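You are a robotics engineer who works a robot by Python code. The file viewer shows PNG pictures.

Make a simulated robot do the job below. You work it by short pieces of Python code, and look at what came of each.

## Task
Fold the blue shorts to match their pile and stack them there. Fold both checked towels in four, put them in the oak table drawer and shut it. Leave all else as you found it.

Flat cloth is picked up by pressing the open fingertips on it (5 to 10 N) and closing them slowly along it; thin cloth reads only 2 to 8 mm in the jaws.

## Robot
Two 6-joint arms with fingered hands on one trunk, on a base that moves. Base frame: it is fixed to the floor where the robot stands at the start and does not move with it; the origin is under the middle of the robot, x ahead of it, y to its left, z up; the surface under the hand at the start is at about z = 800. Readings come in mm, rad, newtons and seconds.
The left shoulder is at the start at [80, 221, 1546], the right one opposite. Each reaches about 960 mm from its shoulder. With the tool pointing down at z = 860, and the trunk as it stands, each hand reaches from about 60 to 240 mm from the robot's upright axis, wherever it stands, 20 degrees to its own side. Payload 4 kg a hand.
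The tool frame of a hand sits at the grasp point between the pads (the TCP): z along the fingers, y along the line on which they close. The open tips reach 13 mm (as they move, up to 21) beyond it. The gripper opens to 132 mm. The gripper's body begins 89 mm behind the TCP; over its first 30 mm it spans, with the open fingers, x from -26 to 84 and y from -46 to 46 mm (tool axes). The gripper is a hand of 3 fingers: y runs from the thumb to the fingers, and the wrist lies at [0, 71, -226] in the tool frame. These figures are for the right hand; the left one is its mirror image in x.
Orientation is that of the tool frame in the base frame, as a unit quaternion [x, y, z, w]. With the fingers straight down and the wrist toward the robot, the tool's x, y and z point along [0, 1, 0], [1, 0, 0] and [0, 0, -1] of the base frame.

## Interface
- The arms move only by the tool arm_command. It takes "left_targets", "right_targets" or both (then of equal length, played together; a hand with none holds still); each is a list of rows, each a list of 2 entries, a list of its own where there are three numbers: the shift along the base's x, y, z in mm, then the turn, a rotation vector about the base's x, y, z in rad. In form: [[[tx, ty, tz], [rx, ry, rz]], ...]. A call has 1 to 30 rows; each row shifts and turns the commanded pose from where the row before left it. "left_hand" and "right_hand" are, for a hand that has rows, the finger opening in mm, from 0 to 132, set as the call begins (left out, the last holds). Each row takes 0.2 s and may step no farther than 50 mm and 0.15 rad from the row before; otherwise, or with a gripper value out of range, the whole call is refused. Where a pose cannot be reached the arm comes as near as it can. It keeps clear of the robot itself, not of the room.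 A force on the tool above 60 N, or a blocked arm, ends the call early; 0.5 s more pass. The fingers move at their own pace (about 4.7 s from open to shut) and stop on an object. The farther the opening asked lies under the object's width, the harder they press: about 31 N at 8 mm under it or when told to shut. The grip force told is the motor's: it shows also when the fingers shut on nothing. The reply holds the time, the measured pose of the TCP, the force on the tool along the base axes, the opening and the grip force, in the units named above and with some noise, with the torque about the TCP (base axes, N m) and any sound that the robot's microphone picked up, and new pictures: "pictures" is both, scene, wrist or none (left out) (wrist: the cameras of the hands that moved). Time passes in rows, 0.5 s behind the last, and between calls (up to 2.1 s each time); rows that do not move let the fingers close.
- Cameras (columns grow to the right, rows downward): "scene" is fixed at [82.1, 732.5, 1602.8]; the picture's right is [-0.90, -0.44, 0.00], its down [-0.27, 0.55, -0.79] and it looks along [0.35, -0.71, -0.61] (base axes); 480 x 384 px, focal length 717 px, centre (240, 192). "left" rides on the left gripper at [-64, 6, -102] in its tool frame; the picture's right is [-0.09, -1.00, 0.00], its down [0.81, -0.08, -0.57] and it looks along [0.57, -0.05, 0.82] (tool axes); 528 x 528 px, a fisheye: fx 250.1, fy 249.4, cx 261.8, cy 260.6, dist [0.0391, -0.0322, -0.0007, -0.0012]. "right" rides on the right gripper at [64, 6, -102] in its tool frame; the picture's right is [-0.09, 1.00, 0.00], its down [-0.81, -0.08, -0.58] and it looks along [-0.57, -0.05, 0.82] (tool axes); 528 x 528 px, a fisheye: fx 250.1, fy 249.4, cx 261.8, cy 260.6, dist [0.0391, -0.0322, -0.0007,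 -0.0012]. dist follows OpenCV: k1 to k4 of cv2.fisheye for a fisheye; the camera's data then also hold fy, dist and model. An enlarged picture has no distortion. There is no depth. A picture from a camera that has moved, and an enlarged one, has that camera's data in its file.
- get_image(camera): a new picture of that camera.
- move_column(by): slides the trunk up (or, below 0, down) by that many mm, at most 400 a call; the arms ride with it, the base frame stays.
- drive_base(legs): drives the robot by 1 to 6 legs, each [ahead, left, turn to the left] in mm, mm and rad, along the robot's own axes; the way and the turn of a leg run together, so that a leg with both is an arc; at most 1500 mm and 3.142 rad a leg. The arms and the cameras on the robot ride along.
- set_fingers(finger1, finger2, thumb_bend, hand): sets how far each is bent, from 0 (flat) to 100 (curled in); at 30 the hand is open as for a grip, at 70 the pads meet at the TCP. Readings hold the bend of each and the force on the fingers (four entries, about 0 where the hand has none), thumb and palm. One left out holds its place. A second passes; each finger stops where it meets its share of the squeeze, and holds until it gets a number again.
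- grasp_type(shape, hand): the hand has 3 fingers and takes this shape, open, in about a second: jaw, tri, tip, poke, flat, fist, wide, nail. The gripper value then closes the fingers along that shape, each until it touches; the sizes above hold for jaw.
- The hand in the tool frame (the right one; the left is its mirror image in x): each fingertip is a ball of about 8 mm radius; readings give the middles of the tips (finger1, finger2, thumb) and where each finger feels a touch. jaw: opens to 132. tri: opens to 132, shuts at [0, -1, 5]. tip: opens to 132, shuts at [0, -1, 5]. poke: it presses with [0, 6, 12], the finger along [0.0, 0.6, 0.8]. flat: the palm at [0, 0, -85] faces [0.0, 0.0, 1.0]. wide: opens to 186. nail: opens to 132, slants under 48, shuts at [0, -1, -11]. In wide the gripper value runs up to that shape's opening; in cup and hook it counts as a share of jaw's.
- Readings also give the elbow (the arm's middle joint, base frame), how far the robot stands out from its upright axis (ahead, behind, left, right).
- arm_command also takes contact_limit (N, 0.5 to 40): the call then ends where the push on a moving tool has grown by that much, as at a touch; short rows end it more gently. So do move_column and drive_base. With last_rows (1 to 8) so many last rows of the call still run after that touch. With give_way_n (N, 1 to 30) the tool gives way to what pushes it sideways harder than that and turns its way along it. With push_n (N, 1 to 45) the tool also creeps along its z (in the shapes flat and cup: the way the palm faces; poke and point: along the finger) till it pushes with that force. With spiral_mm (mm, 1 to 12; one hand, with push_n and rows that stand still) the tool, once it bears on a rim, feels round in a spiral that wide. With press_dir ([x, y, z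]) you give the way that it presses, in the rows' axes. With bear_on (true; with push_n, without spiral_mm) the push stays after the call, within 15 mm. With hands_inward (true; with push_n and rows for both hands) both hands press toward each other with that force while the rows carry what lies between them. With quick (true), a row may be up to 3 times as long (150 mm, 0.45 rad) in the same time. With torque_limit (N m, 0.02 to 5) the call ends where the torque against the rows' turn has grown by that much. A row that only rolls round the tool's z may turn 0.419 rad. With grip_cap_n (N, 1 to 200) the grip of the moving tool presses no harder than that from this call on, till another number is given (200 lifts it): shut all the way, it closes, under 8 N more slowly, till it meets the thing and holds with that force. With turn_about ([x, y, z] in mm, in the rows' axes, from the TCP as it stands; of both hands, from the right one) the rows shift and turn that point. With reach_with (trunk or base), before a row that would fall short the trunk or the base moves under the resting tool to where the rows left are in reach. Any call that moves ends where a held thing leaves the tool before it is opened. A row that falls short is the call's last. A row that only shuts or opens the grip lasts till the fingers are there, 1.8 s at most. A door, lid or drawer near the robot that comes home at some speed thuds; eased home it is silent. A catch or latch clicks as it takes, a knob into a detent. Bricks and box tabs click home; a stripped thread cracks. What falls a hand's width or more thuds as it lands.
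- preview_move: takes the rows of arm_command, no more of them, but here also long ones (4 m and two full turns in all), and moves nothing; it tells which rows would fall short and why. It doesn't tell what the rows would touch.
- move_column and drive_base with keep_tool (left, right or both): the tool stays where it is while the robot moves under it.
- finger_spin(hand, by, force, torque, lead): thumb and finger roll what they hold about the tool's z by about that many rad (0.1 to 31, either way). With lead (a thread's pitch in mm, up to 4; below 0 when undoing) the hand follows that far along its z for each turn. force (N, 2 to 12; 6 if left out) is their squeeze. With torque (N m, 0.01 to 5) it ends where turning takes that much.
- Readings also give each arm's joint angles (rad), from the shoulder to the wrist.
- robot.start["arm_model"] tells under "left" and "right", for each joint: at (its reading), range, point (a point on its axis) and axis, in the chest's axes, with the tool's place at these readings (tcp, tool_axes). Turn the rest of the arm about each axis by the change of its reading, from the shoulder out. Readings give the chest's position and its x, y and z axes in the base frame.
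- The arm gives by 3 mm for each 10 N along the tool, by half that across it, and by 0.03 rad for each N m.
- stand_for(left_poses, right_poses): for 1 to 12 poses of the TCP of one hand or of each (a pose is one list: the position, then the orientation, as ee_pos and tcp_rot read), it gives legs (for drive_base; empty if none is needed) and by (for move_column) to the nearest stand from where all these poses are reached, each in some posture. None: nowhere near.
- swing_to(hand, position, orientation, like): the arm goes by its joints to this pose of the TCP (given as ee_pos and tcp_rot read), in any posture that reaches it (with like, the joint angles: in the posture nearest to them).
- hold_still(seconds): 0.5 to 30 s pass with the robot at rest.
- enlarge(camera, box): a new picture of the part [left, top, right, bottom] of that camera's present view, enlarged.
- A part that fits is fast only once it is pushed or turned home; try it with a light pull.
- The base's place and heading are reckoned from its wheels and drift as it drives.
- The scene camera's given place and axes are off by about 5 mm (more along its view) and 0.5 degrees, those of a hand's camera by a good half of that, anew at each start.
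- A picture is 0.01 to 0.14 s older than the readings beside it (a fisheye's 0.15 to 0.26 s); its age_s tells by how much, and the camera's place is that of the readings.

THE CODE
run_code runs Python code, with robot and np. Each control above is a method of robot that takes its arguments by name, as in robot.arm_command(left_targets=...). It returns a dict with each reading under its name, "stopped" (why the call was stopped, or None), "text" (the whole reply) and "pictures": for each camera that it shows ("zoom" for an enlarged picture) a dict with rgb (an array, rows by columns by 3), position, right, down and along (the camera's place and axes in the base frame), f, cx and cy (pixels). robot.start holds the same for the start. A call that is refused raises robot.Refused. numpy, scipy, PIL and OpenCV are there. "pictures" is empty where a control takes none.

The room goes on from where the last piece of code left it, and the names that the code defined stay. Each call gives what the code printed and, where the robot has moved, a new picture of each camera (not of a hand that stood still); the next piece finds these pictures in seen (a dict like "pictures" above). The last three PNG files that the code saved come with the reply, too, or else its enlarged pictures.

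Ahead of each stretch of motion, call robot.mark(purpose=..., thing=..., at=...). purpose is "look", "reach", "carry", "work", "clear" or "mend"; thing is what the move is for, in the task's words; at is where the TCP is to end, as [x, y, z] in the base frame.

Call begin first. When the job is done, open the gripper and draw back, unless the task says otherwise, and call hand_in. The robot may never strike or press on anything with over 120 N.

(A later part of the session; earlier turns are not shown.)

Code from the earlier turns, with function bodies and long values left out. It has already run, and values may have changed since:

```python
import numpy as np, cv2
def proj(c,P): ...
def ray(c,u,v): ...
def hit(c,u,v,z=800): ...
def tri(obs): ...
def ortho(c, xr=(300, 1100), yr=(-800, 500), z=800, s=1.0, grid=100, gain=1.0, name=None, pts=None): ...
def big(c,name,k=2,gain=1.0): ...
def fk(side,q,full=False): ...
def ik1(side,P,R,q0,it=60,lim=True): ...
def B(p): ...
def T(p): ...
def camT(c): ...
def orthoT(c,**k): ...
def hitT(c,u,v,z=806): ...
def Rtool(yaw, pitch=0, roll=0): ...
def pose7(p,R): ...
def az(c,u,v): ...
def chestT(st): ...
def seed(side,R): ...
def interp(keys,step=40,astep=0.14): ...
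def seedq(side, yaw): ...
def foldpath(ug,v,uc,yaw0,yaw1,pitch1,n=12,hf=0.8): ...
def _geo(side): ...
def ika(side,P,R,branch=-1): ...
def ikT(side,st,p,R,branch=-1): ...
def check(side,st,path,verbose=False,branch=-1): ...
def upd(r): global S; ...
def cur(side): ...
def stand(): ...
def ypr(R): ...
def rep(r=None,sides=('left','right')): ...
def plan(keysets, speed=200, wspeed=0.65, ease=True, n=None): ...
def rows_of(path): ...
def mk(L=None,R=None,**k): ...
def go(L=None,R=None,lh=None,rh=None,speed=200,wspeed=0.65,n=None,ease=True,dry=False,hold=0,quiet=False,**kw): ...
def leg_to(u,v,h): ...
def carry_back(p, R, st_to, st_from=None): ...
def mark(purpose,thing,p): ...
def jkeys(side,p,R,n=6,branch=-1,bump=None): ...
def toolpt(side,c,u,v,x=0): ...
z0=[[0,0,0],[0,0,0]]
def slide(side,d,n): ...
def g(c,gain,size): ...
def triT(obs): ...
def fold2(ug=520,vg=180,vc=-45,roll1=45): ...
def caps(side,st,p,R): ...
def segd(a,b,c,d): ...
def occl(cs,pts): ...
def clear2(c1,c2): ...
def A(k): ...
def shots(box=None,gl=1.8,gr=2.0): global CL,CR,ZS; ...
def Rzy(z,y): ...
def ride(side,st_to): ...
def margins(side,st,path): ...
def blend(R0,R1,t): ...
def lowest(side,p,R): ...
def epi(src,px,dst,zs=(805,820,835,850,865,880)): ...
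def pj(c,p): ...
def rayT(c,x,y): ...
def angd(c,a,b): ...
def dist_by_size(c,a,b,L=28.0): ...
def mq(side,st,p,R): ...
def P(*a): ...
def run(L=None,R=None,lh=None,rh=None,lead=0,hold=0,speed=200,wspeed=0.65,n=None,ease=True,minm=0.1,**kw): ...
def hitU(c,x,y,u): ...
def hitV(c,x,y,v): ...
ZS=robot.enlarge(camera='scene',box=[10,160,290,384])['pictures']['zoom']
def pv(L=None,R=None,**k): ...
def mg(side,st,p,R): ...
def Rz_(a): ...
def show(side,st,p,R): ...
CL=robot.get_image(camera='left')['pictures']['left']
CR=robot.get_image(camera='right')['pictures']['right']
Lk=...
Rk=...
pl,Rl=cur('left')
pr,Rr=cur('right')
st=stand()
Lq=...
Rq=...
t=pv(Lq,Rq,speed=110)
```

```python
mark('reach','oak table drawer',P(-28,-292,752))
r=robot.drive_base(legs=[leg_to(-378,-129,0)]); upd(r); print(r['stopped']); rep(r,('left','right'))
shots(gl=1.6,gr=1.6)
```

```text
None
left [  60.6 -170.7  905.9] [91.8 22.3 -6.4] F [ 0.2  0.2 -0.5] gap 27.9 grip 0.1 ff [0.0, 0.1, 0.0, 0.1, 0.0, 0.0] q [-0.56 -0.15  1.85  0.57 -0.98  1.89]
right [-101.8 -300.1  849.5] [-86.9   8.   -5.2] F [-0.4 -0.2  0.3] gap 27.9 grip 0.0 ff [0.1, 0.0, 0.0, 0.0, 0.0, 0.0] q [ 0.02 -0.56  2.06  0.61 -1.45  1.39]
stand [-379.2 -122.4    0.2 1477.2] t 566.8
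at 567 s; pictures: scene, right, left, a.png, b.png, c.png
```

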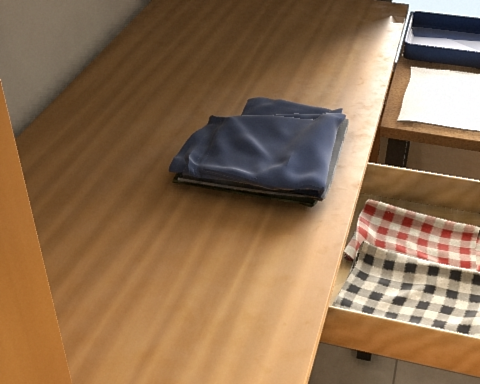

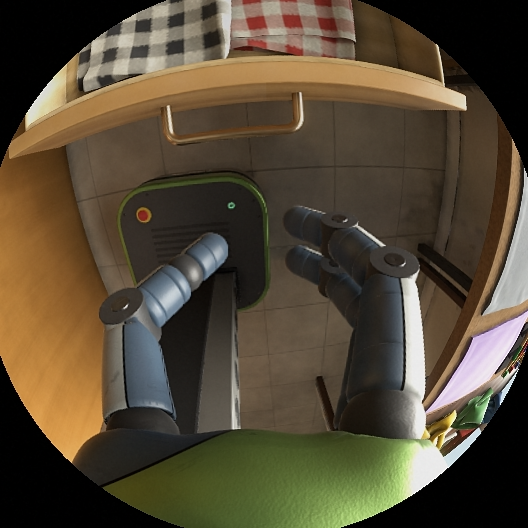

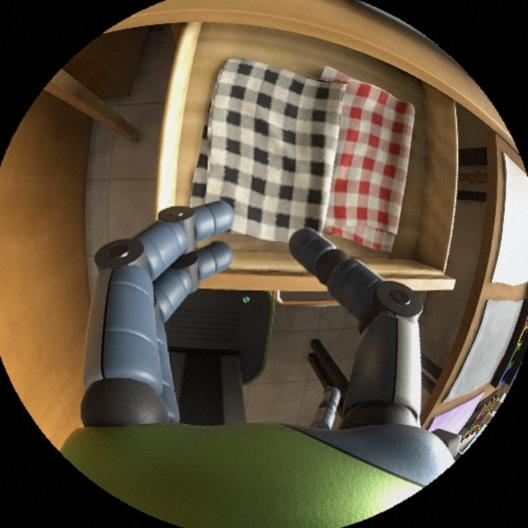

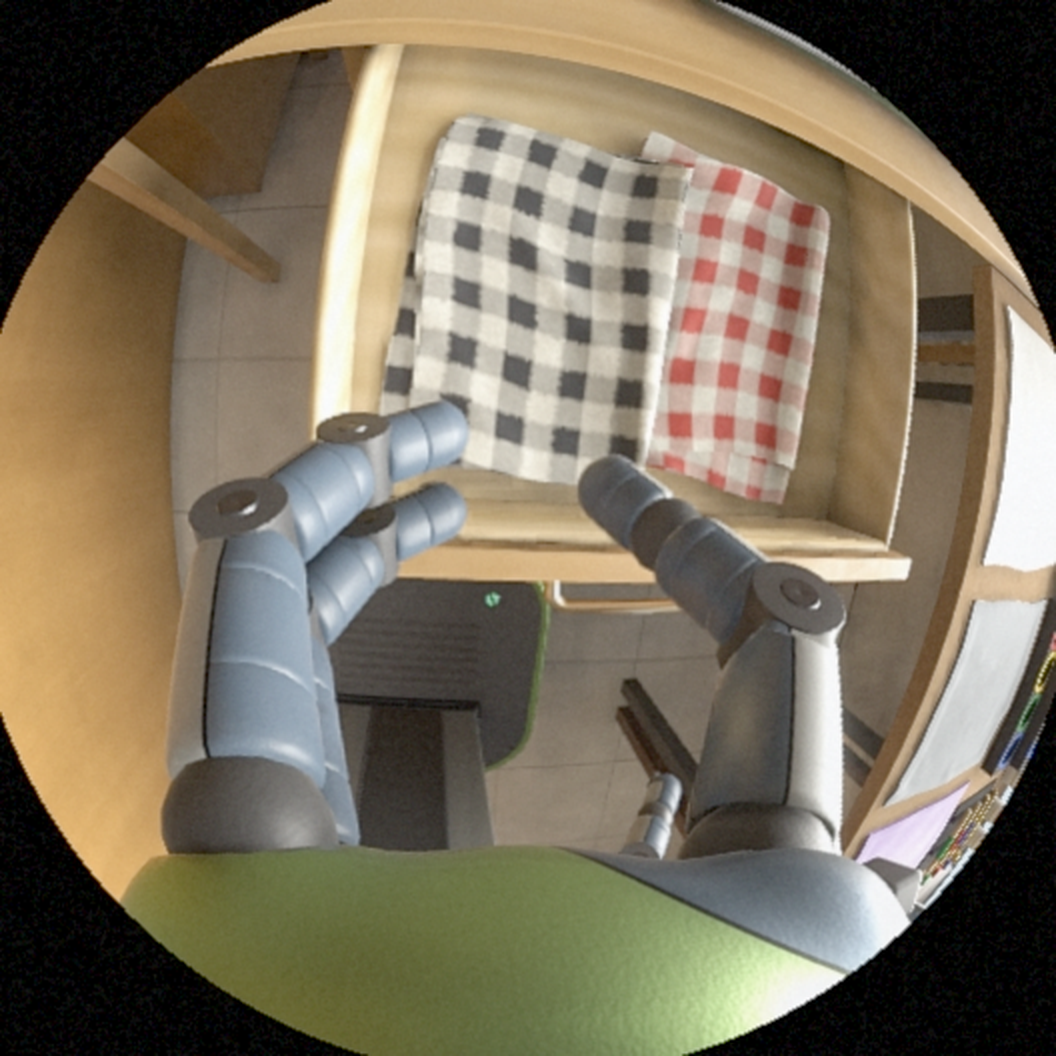

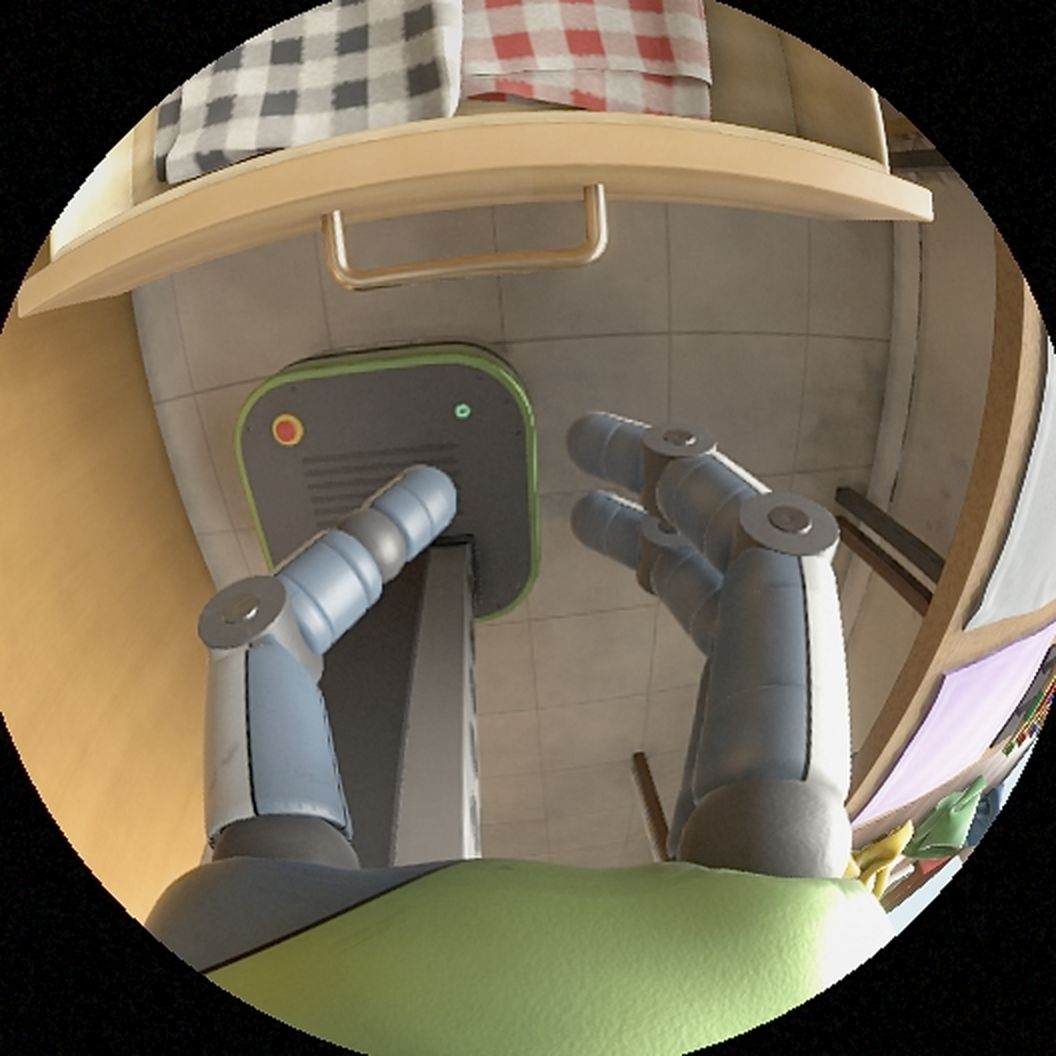

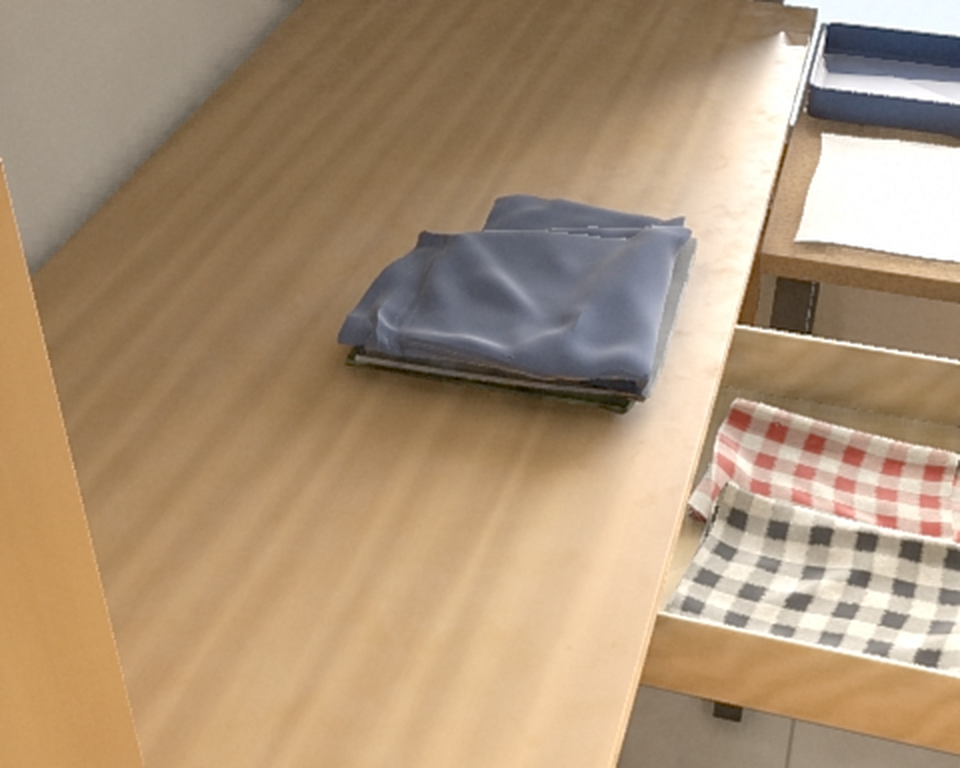

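```python
print('corner R top outer',triT([(CL,908/2,578/2),(CR,932/2,220/2)]),'inner',triT([(CL,910/2,557/2),(CR,930/2,190/2)]))
print('handle L end',triT([(CL,562/2,602/2),(CR,345/2,280/2)]))
print('outer top',[np.round(hitT(CR,x/2,y/2,768)) for x,y in [(350,180),(470,161),(600,157)]])
print('outer top L',[np.round(hitT(CL,x/2,y/2,768)) for x,y in [(420,579),(550,582),(640,583),(908,578)]])
print('bar',[np.round(hitT(CR,x/2,y/2,715)) for x,y in [(345,280),(470,267),(595,252)]],'feet',[np.round(hitT(CR,x/2,y/2,715)) for x,y in [(330,212),(594,185)]])
print('left wall',[np.round(hitT(CL,x/2,y/2,757)) for x,y in [(372,48),(330,200),(312,400)]],'right wall',[np.round(hitT(CL,x/2,y/2,757)) for x,y in [(908,203),(914,350),(890,545)]])
print('table underside edge',[np.round(hitT(CL,x/2,y/2,772)) for x,y in [(372,44),(600,66),(850,165)]])
```

```text
corner R top outer (array([   0.7, -510.5,  772.2]), array([1.4, 1.4])) inner (array([  17.5, -511.7,  769.2]), array([0.1, 0.1]))
handle L end (array([ -41.6, -233.9,  728.3]), array([2.4, 2.4]))
outer top [array([  -7., -247.,  768.]), array([  -4., -291.,  768.]), array([  -3., -338.,  768.])]
outer top L [array([ -15., -143.,  768.]), array([ -12., -215.,  768.]), array([ -10., -269.,  768.]), array([  -1., -519.,  768.])]
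bar [array([ -43., -229.,  715.]), array([ -43., -288.,  715.]), array([ -37., -347.,  715.])] feet [array([  -8., -224.,  715.]), array([  -4., -347.,  715.])]
left wall [array([299., -74., 757.]), array([186., -73., 757.]), array([ 76., -78., 757.])] right wall [array([ 309., -482.,  757.]), array([ 179., -487.,  757.]), array([  23., -495.,  757.])]
table underside edge [array([290., -77., 772.]), array([ 294., -208.,  772.]), array([ 297., -396.,  772.])]
at 567 s; pictures: none, as the robot has not moved
```

```python
Rq=[(P(-78,-286,812),Rtool(-88,26,-2)),(P(-48,-273,775),Rtool(-88,38,0)),(P(-34,-268,757),Rtool(-88,41,0))]
Lq=[(P(52,-120,915),Rtool(90,22,-4)),(P(40,-65,925),Rtool(88,22,-2)),(P(30,-30,930),Rtool(86,22,0))]
t=pv(Lq,Rq,speed=130); print(t)
assert t==['every row is in reach']
r=run(L=Lq,R=Rq,speed=130)
CR=robot.get_image(camera='right')['pictures']['right']; big(CR,'a.png',2,1.7)
print(pv(None,[(P(110,-264,757),Rtool(-88,41,0)),(P(290,-259,757),Rtool(-88,42,0))],speed=100))
```

```text
['every row is in reach']
plan left 8 D 423..494 margin 0.47 (j3@8) jump 0.06 elz 1100 elu -384..-316 elv 107..119
plan right 8 D 433..561 margin 0.50 (j3@0) jump 0.16 elz 1134 elu -490..-455 elv -351..-335
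  | left joints allow a turn about the tool's z of: [1.047, -1.047]
  | right joints allow a turn about the tool's z of: [0.524, -5.236]
left [ 31.2 -29.9 929.6] [86.4 21.9 -0. ] F [ 0.3 -0.5 -0.4] gap 27.9 grip 0.1 ff [0.0, 0.1, 0.1, 0.1, 0.1, 0.0] q [-0.21 -0.33  2.1   0.63 -1.35  1.56]
right [ -33.2 -268.1  756.4] [-88.7  41.1  -0.2] F [-0.9 -1.2  1.3] gap 27.9 grip 0.1 ff [0.0, 0.0, 0.0, 0.1, 0.1, 0.0] q [-0.07 -0.53  1.57  1.19 -0.71  0.51]
stand [-379.1 -122.3    0.2 1477.2] t 568.9
['every row is in reach']
at 569 s; pictures: scene, right, left, a.png
```

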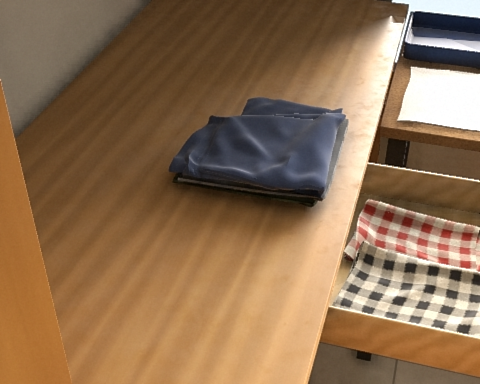

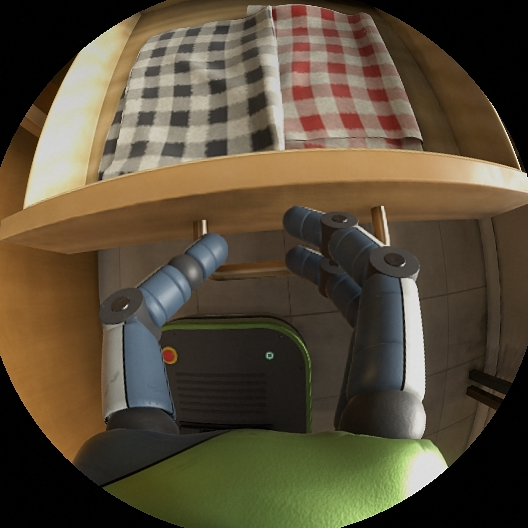

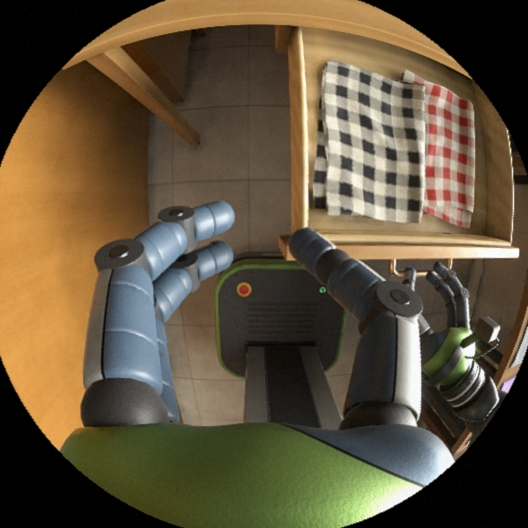

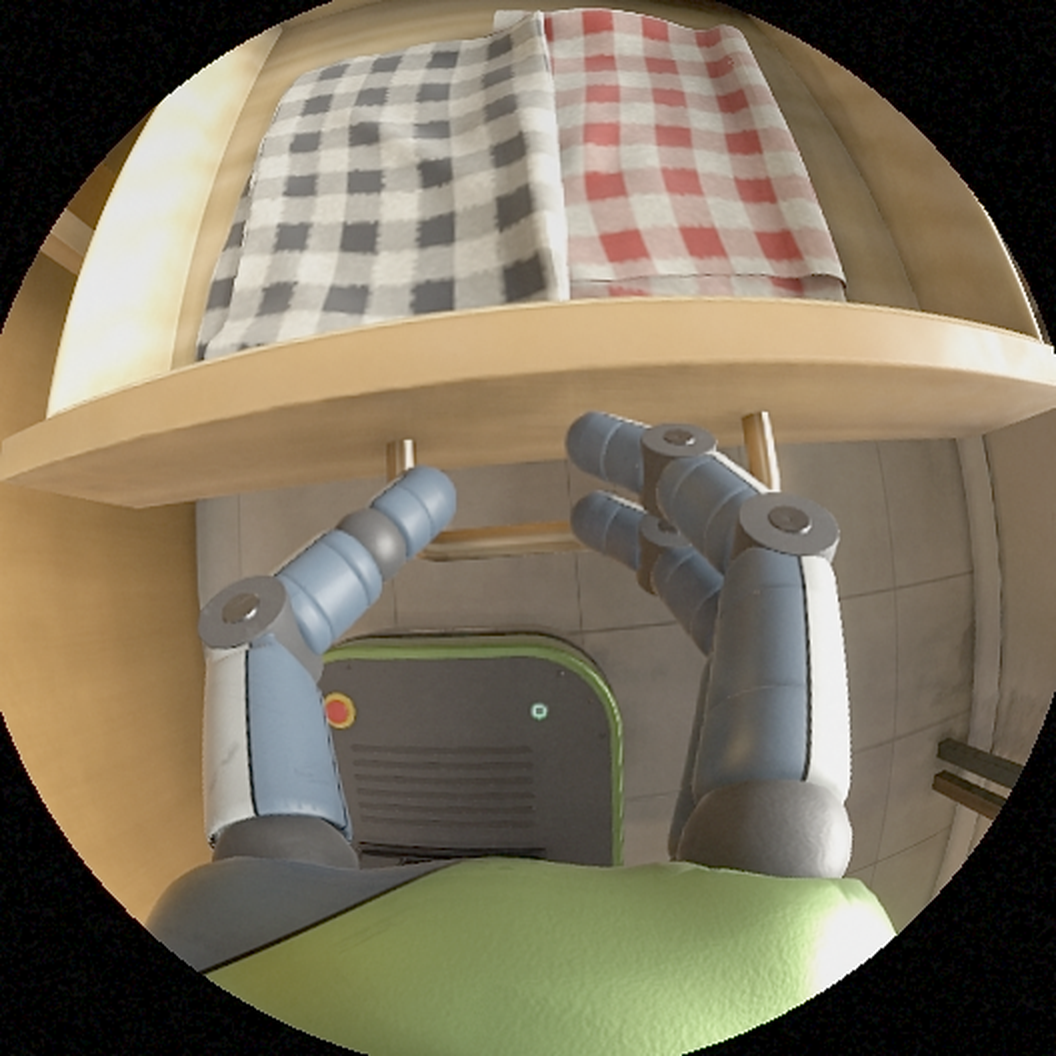

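```python
mark('work','oak table drawer',P(277,-259,755))
steps=[4,5,6,10,15,20,22,22,22,22,22,22,22,22,18,13,8,5]
ax=np.array([0.9995,0.03,0])
rows=[]
for i,s in enumerate(steps):
    d=ax*s+(np.array([0,0,-1.0]) if i<2 else 0)
    rows.append([list(map(float,B(d)-B(np.zeros(3)))),[0,0,0]])
print(sum(steps))
r=robot.arm_command(right_targets=rows); upd(r); print(r['stopped']); rep(r,('right',)); print([l for l in r['text'].split('\n') if 'sound' in l.lower()])
shots(box=[290,160,480,340],gl=1.6,gr=1.8)
```

```text
280
None
  | right joints allow a turn about the tool's z of: [1.047, -4.712]
right [ 243.2 -259.   753.7] [-88.9  40.7  -0.3] F [-8.1 -0.1  1.9] gap 27.5 grip 0.0 ff [8.2, 0.0, 0.1, 0.1, 0.1, 0.0] q [-0.04  0.2   0.9   1.13 -0.75  0.58]
stand [-379.1 -122.3    0.2 1477.2] t 572.9
[]
at 573 s; pictures: scene, right, a.png, b.png, c.png
```

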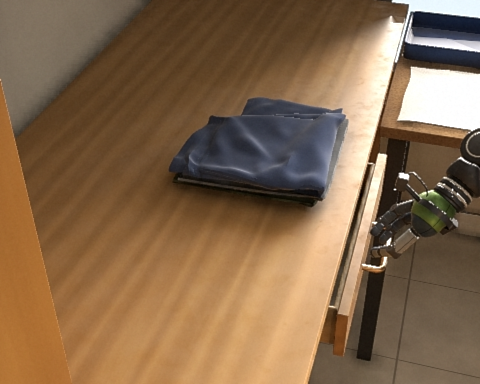

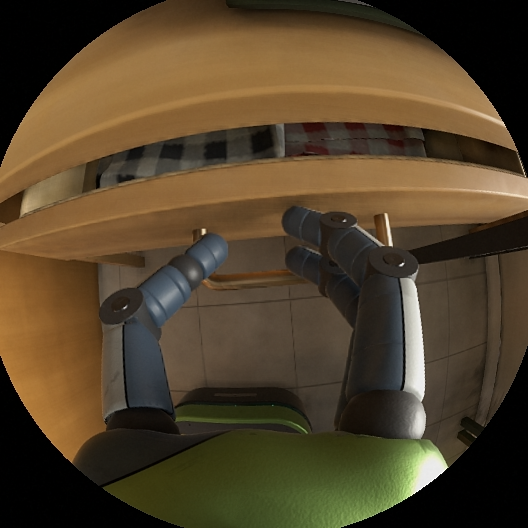

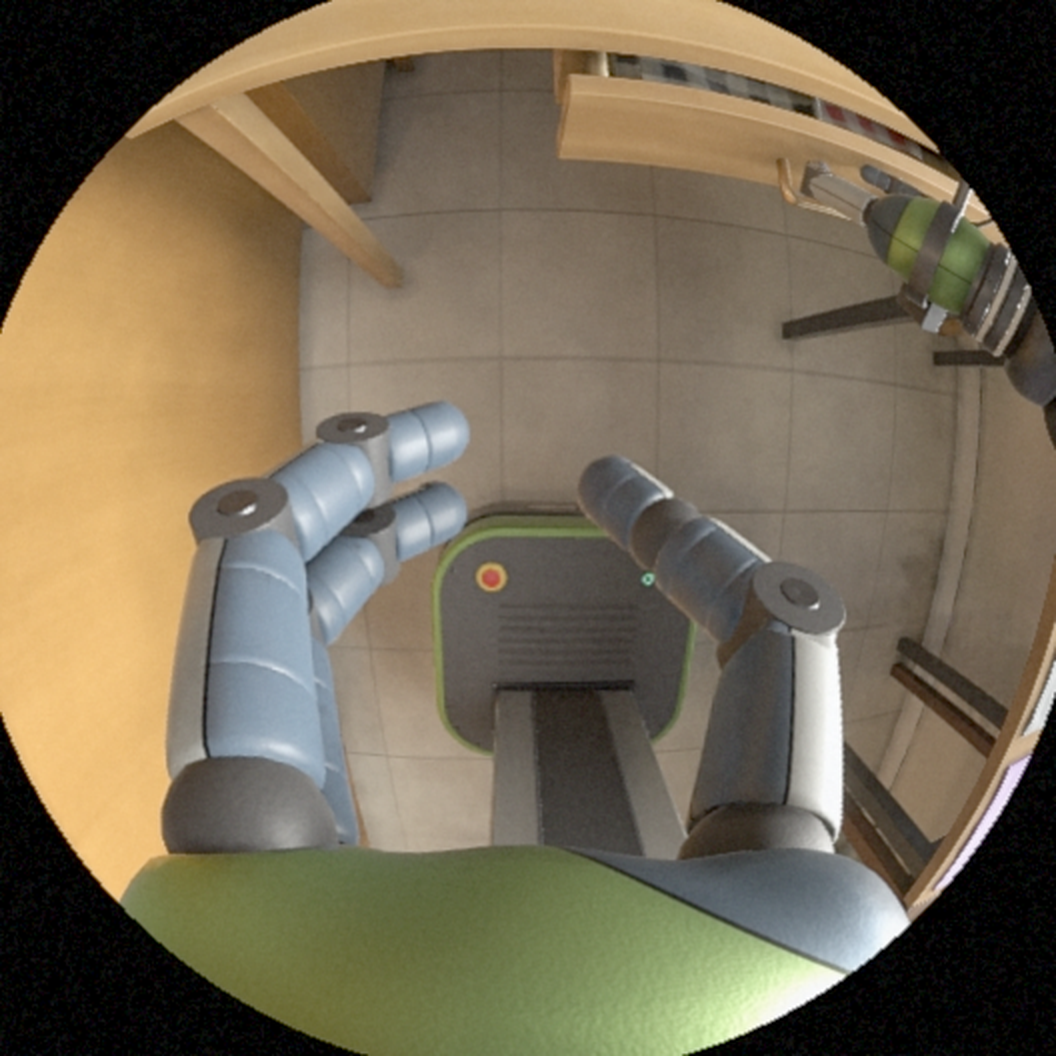

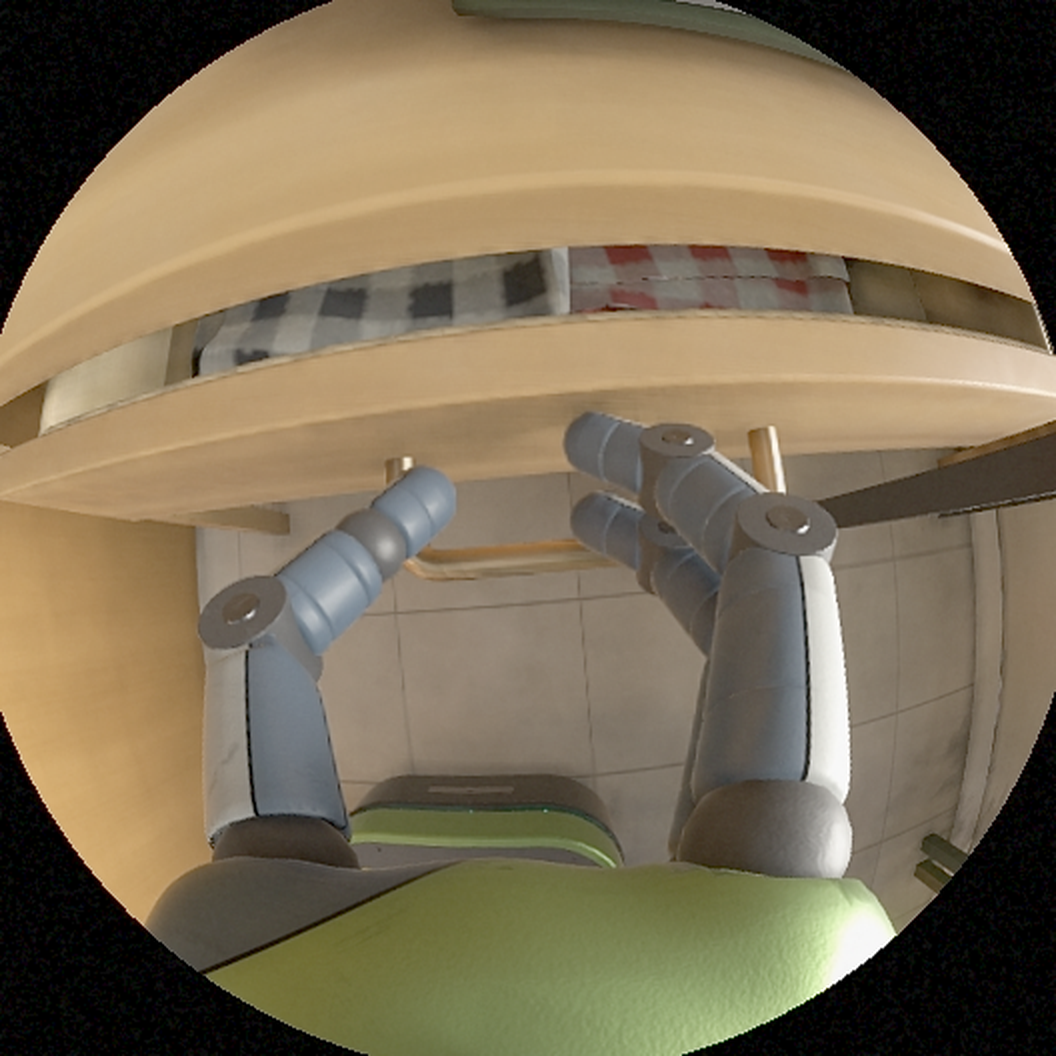

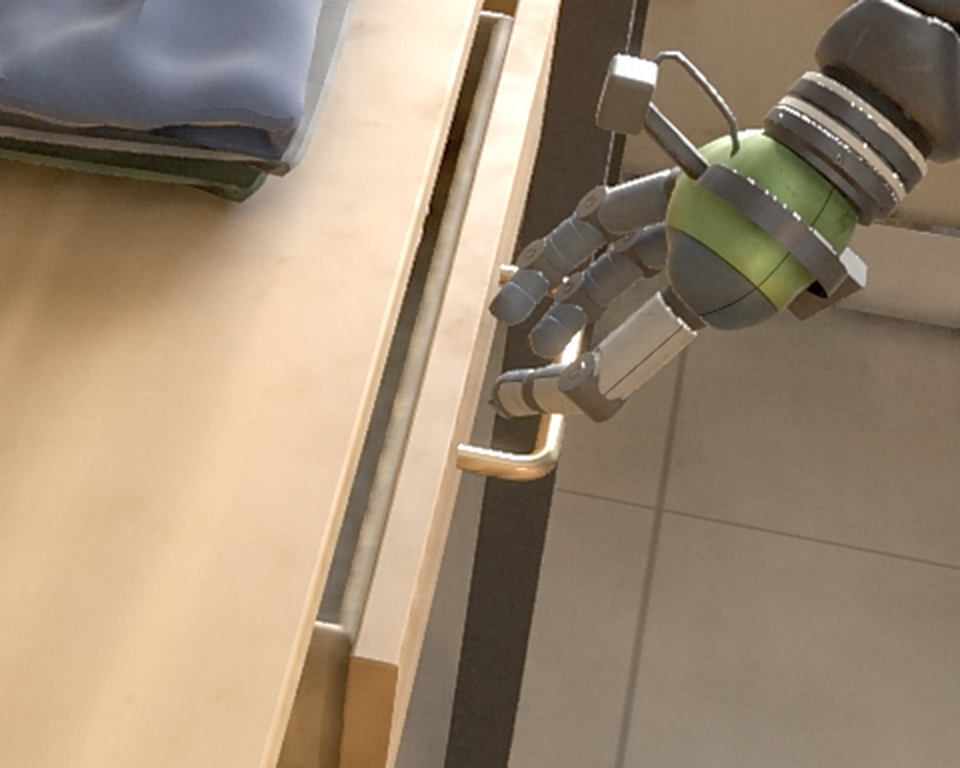

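```python
steps=[5]*5+[3]*3+[2]*9
rows=[[list(map(float,B(ax*s)-B(np.zeros(3)))),[0,0,0]] for s in steps]
r=robot.arm_command(right_targets=rows,contact_limit=8); upd(r); print(r['stopped']); rep(r,('right',)); print(r['text'][:600])
shots(box=[290,160,480,340],gl=1.6,gr=1.8)
```

```text
stopped in row 11 (right hand): the force on the tool changed by as much as was asked; the commanded pose now lies on the row's line, as far along as the tool got
STOPPED: stopped in row 11 (right hand): the force on the tool changed by as much as was asked; the commanded pose now lies on the row's line, as far along as the tool got
  | right joints allow a turn about the tool's z of: [1.047, -4.712]
  | heard: thud
  | stopped in row 11 (right hand): the force on the tool changed by as much as was asked; the commanded pose now lies on the row's line, as far along as the tool got
right [ 275.3 -257.3  751.5] [-88.9  40.6  -0.3] F [-5.8 -0.3  1.8] gap 27.5 grip 0.0 ff [6.4, 0.0, 0.0, 0.1, 0.1, 0.0] q [-0.04  0.32  0.71  1.19 -0.72  0.5 ]
stand [-378.9 -122.3    0.2 1477.2] t 575.6
time_s: 575.6
left_ee_pos: [37.0, -24.2, 929.3]
left_tcp_rot: [-0.049, 0.981, 0.022, 0.188]
left_force: [-0.5, -0.1, -0.7]
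left_torque: [-0.01, -0.1, 0.05]
left_finger_gap: 27.9
left_grip_force: 0.0
left_shape: jaw
left_bend: [62.0, 62.0, 61.0]
left_finger forces: [0.0, 0.0, 0.0, 0.1, 0.0, 0.0]
left_fingertips: [[-12.0, 21.9, 4.4], [12.3, 22.2, 5.1], [-0.7, -22.5, 3.8]]
left_joint angles: [-0.213, -0.328, 0.0, 2.1, 0.632, -1.347, 1.567]
left_elbow: [-397.0, 47.0, 1110.0]
right_ee_pos: [314.0, -208.3, 751.5]
right_tcp_rot: [0.933, 0.09, 0.346, -0.022]
right_force: [-5.7, -1.3, 1.8]
right_torque
at 576 s; pictures: scene, right, a.png, b.png, c.png
```

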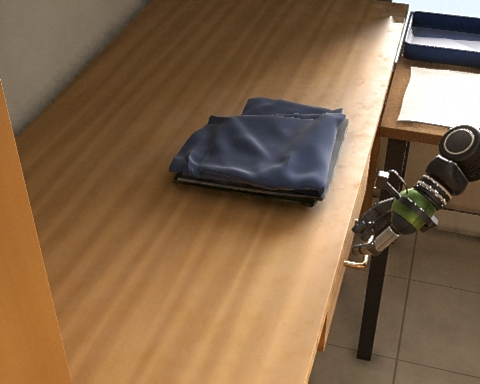

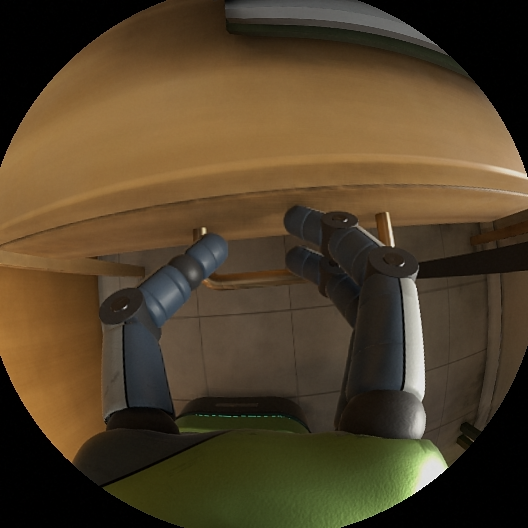

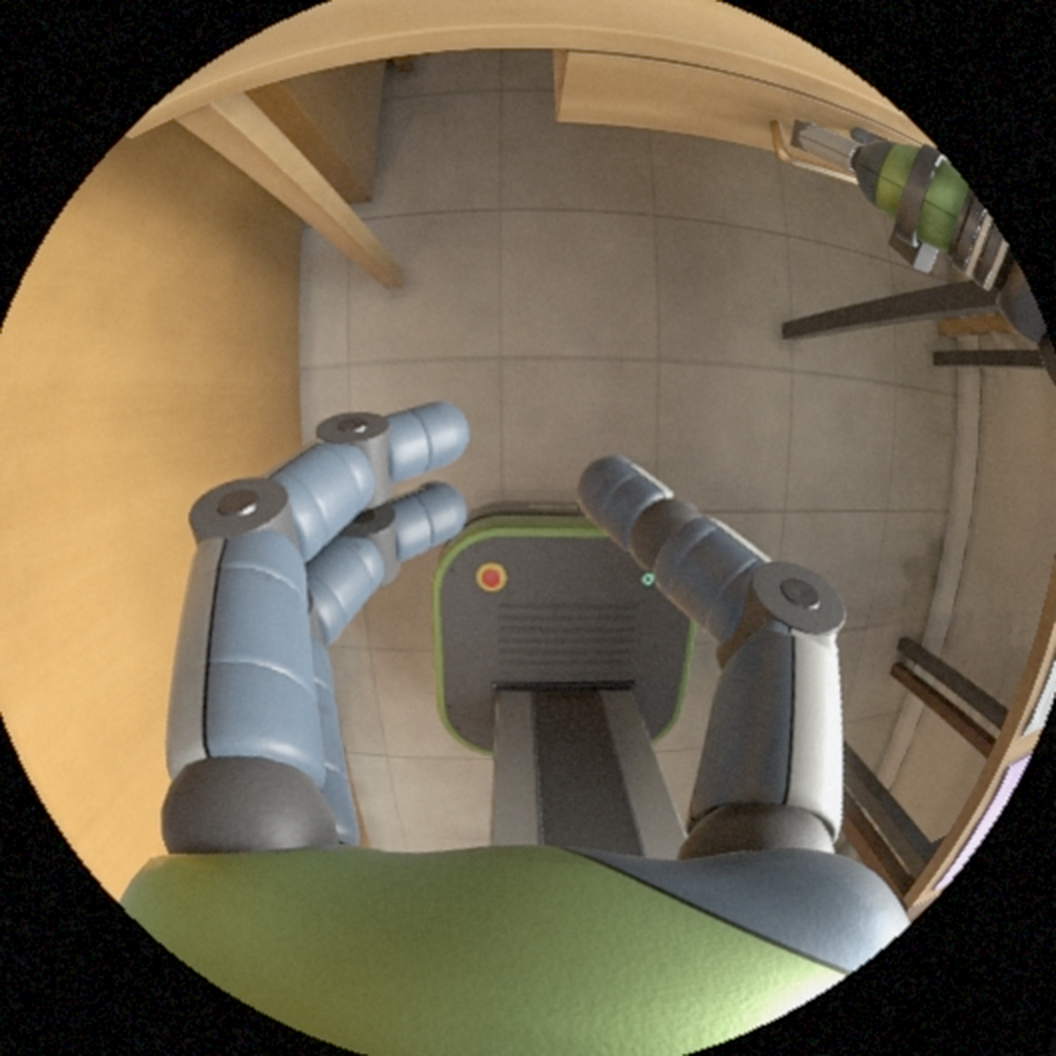

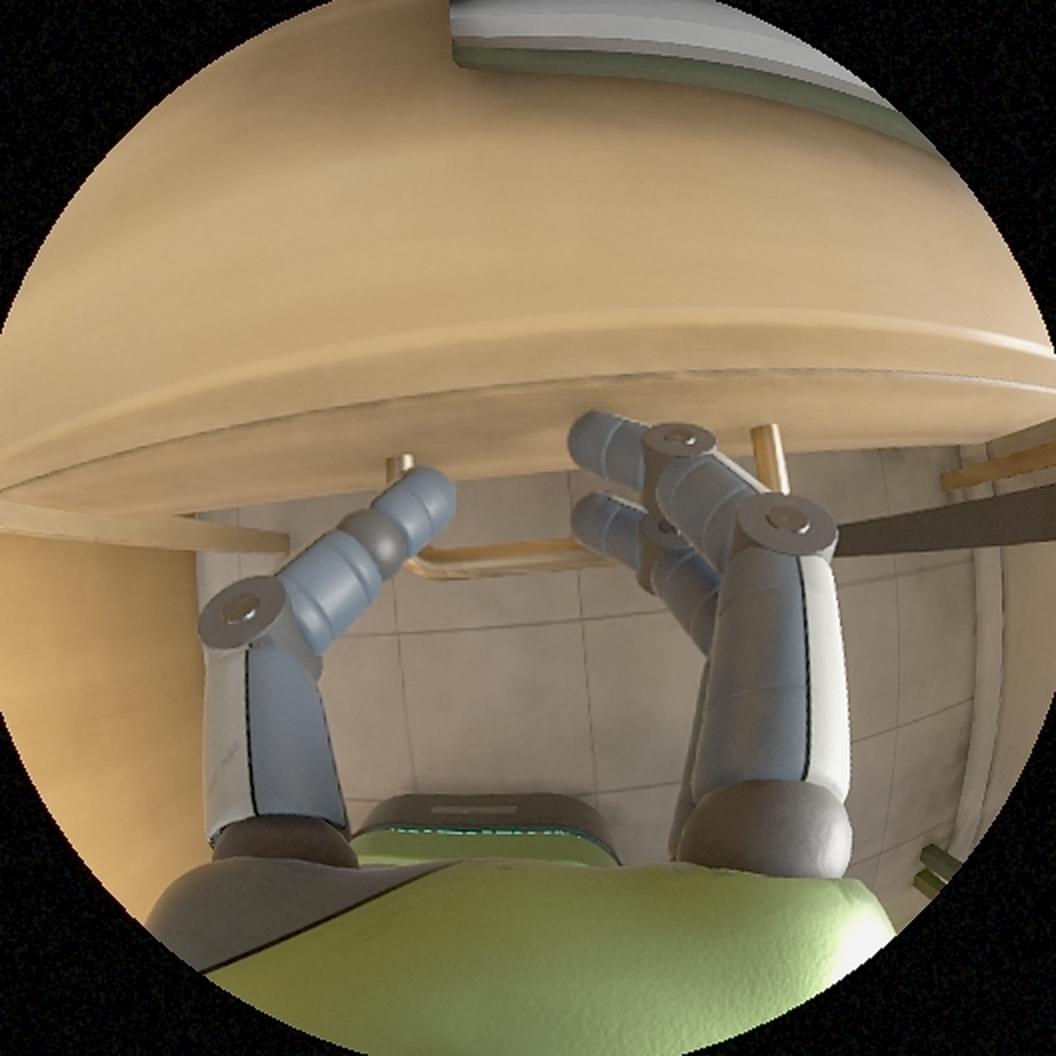

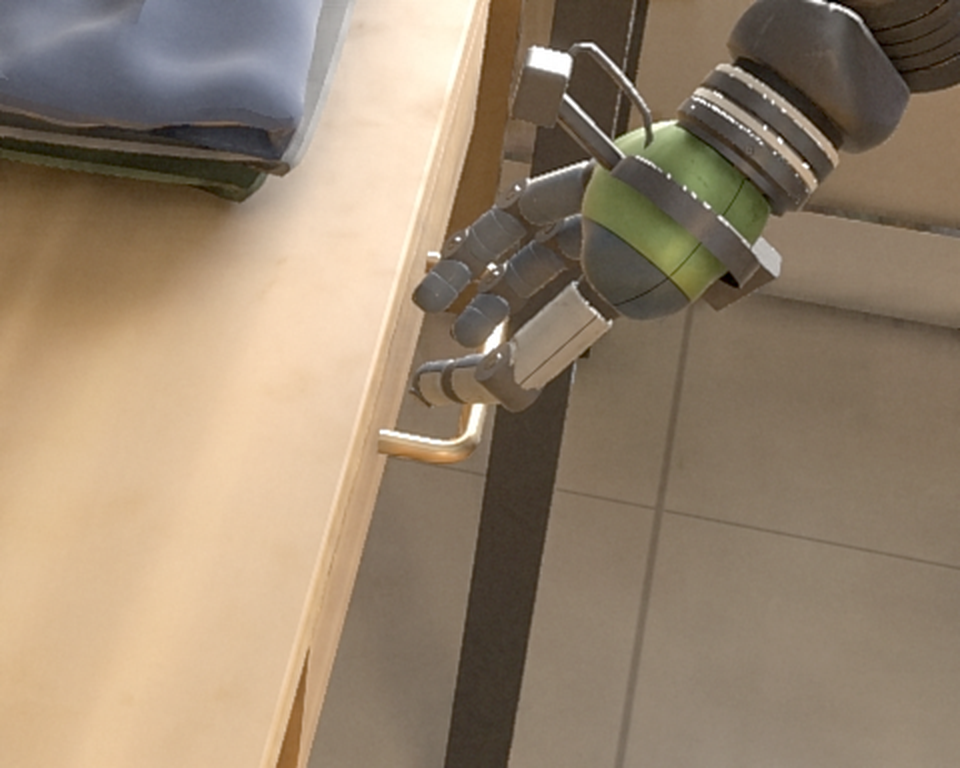

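```python
Rq=[(P(240,-260,772),Rtool(-88,40,0)),(P(170,-275,835),Rtool(-88,36,0)),(P(90,-300,900),Rtool(-88,32,0))]
t=pv(None,Rq,speed=160); print(t)
assert t==['every row is in reach']
mark('clear','oak table drawer',Rq[-1][0])
r=run(R=Rq,rh=60,speed=160)
shots(box=[150,70,370,230],gl=1.7,gr=1.8)
```

```text
['every row is in reach']
plan right 9 D 471..700 margin 0.64 (j3@9) jump 0.22 elz 1100 elu -369..-142 elv -344..-337
  | right joints allow a turn about the tool's z of: [1.222, -4.538]
right [  91.9 -300.8  903. ] [-87.8  32.4   0.4] F [ 0.9 -0.1  1. ] gap 60.2 grip 0.2 ff [0.0, 0.1, 0.0, 0.1, 0.1, 0.1] q [ 0.09 -0.29  1.93  0.78 -1.29  1.14]
stand [-379.1 -122.3    0.2 1477.2] t 577.9
at 578 s; pictures: scene, right, a.png, b.png, c.png
```

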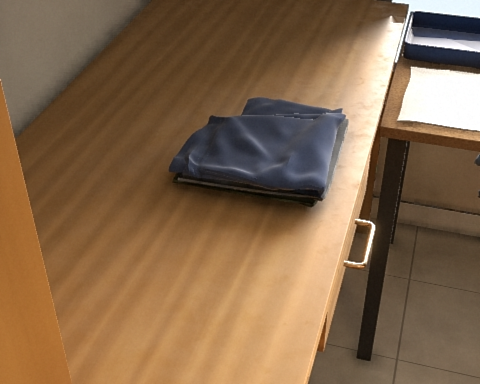

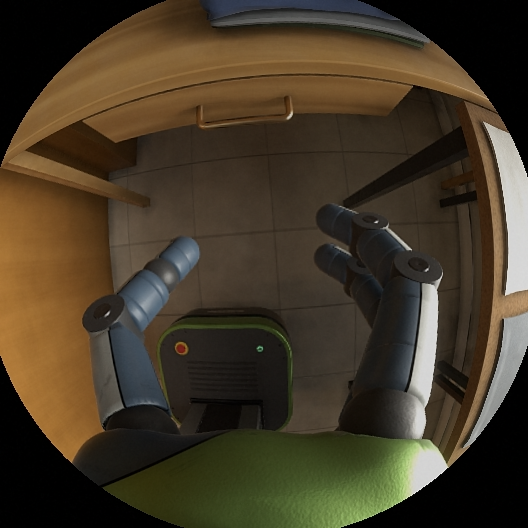

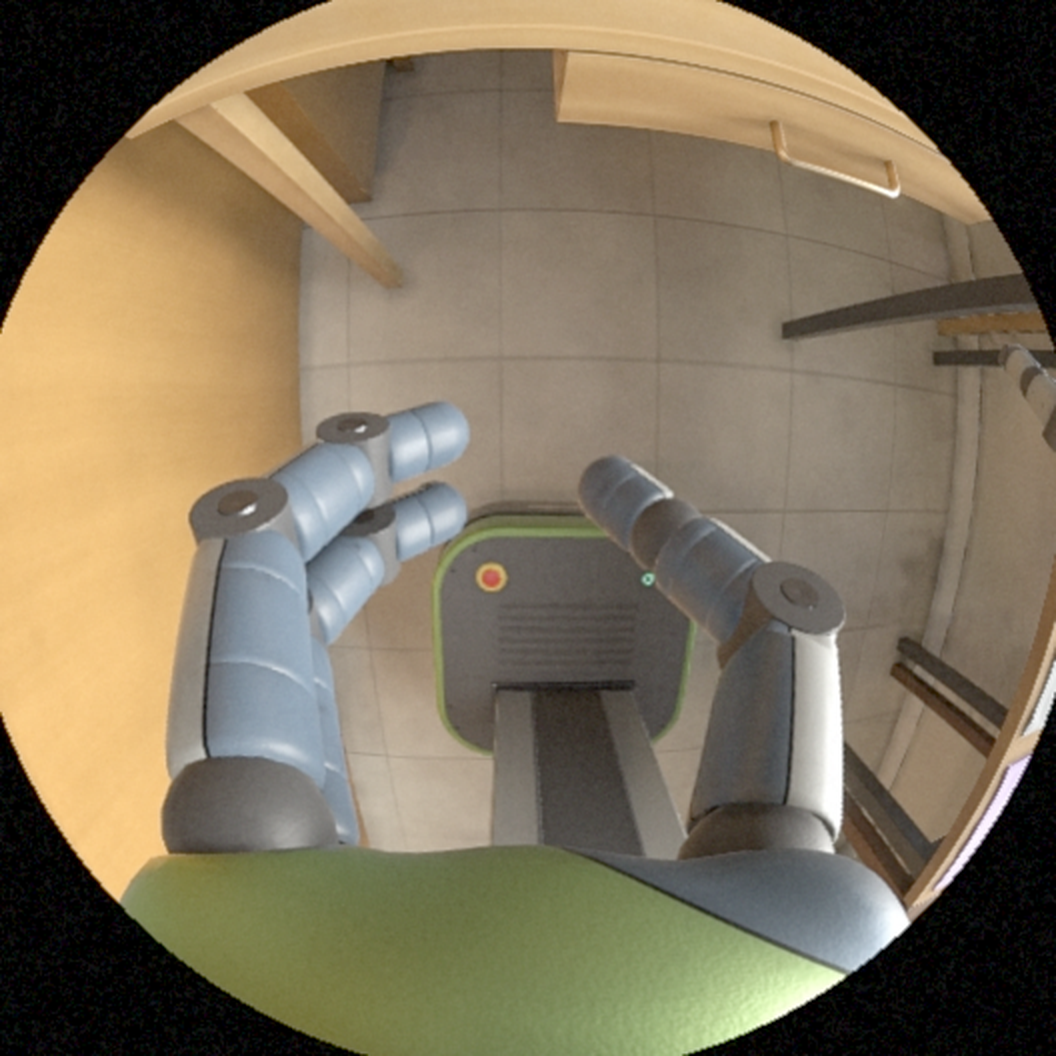

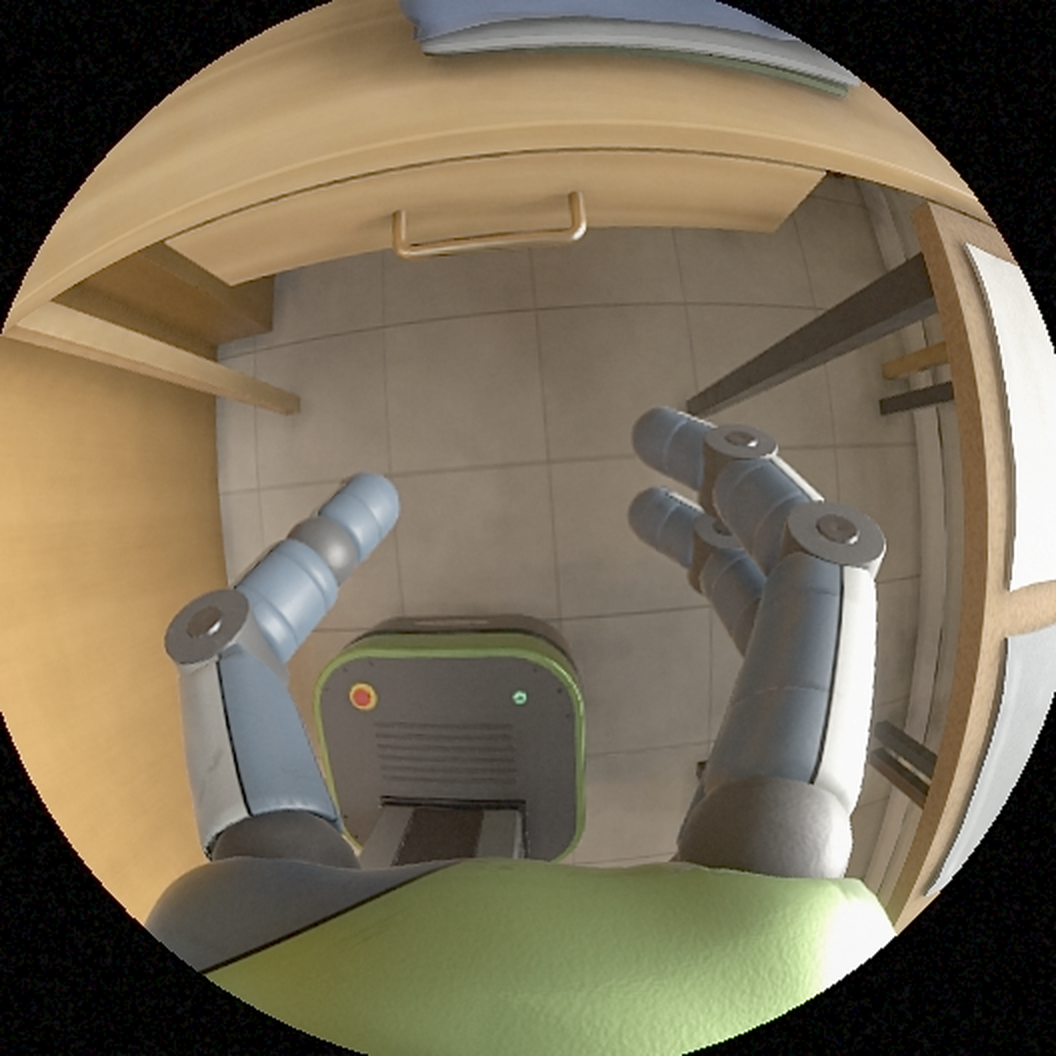

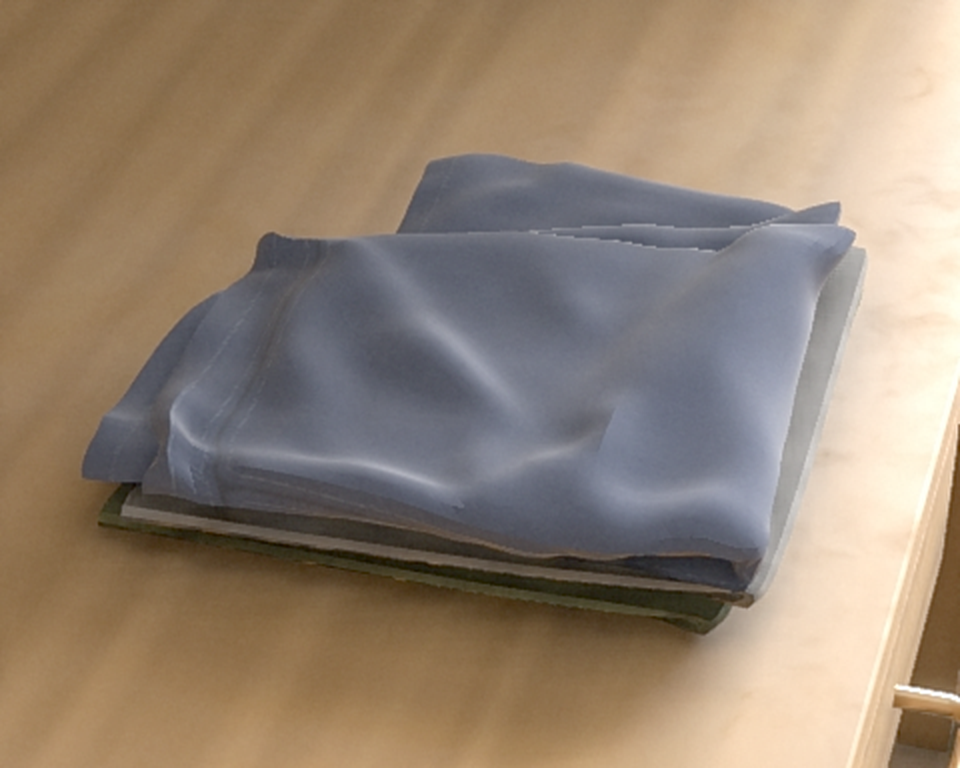

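```python
mark('clear','black checked towel',cur('left')[0])
r=robot.arm_command(left_targets=[z0],left_hand=60); upd(r); rep(r,('left','right'))
from PIL import Image
a=robot.start['pictures']['scene']['rgb']; b=robot.get_image(camera='scene')['pictures']['scene']['rgb']
Image.fromarray(np.hstack([a,b])).resize((1920,768),Image.LANCZOS).save('a.png')
Image.fromarray(np.hstack([a[200:290,325:395],b[200:290,325:395]])).resize((1120,720),Image.BICUBIC).save('b.png')
```

```text
| left joints allow a turn about the tool's z of: [1.047, -1.047]
left [ 31.9 -30.2 929.5] [86.4 21.8 -0. ] F [ 0.2  0.5 -0.4] gap 59.2 grip 0.1 ff [0.1, 0.0, 0.1, 0.1, 0.1, 0.0] q [-0.21 -0.33  2.1   0.63 -1.35  1.57]
right [  92.2 -300.7  902.6] [-87.8  32.4   0.4] F [ 1.  -0.1  0.9] gap 60.2 grip 0.0 ff [0.0, 0.0, 0.0, 0.0, 0.0, 0.0] q [ 0.09 -0.29  1.93  0.78 -1.29  1.14]
stand [-379.1 -122.3    0.2 1477.2] t 578.7
at 579 s; pictures: scene, left, a.png, b.png
```

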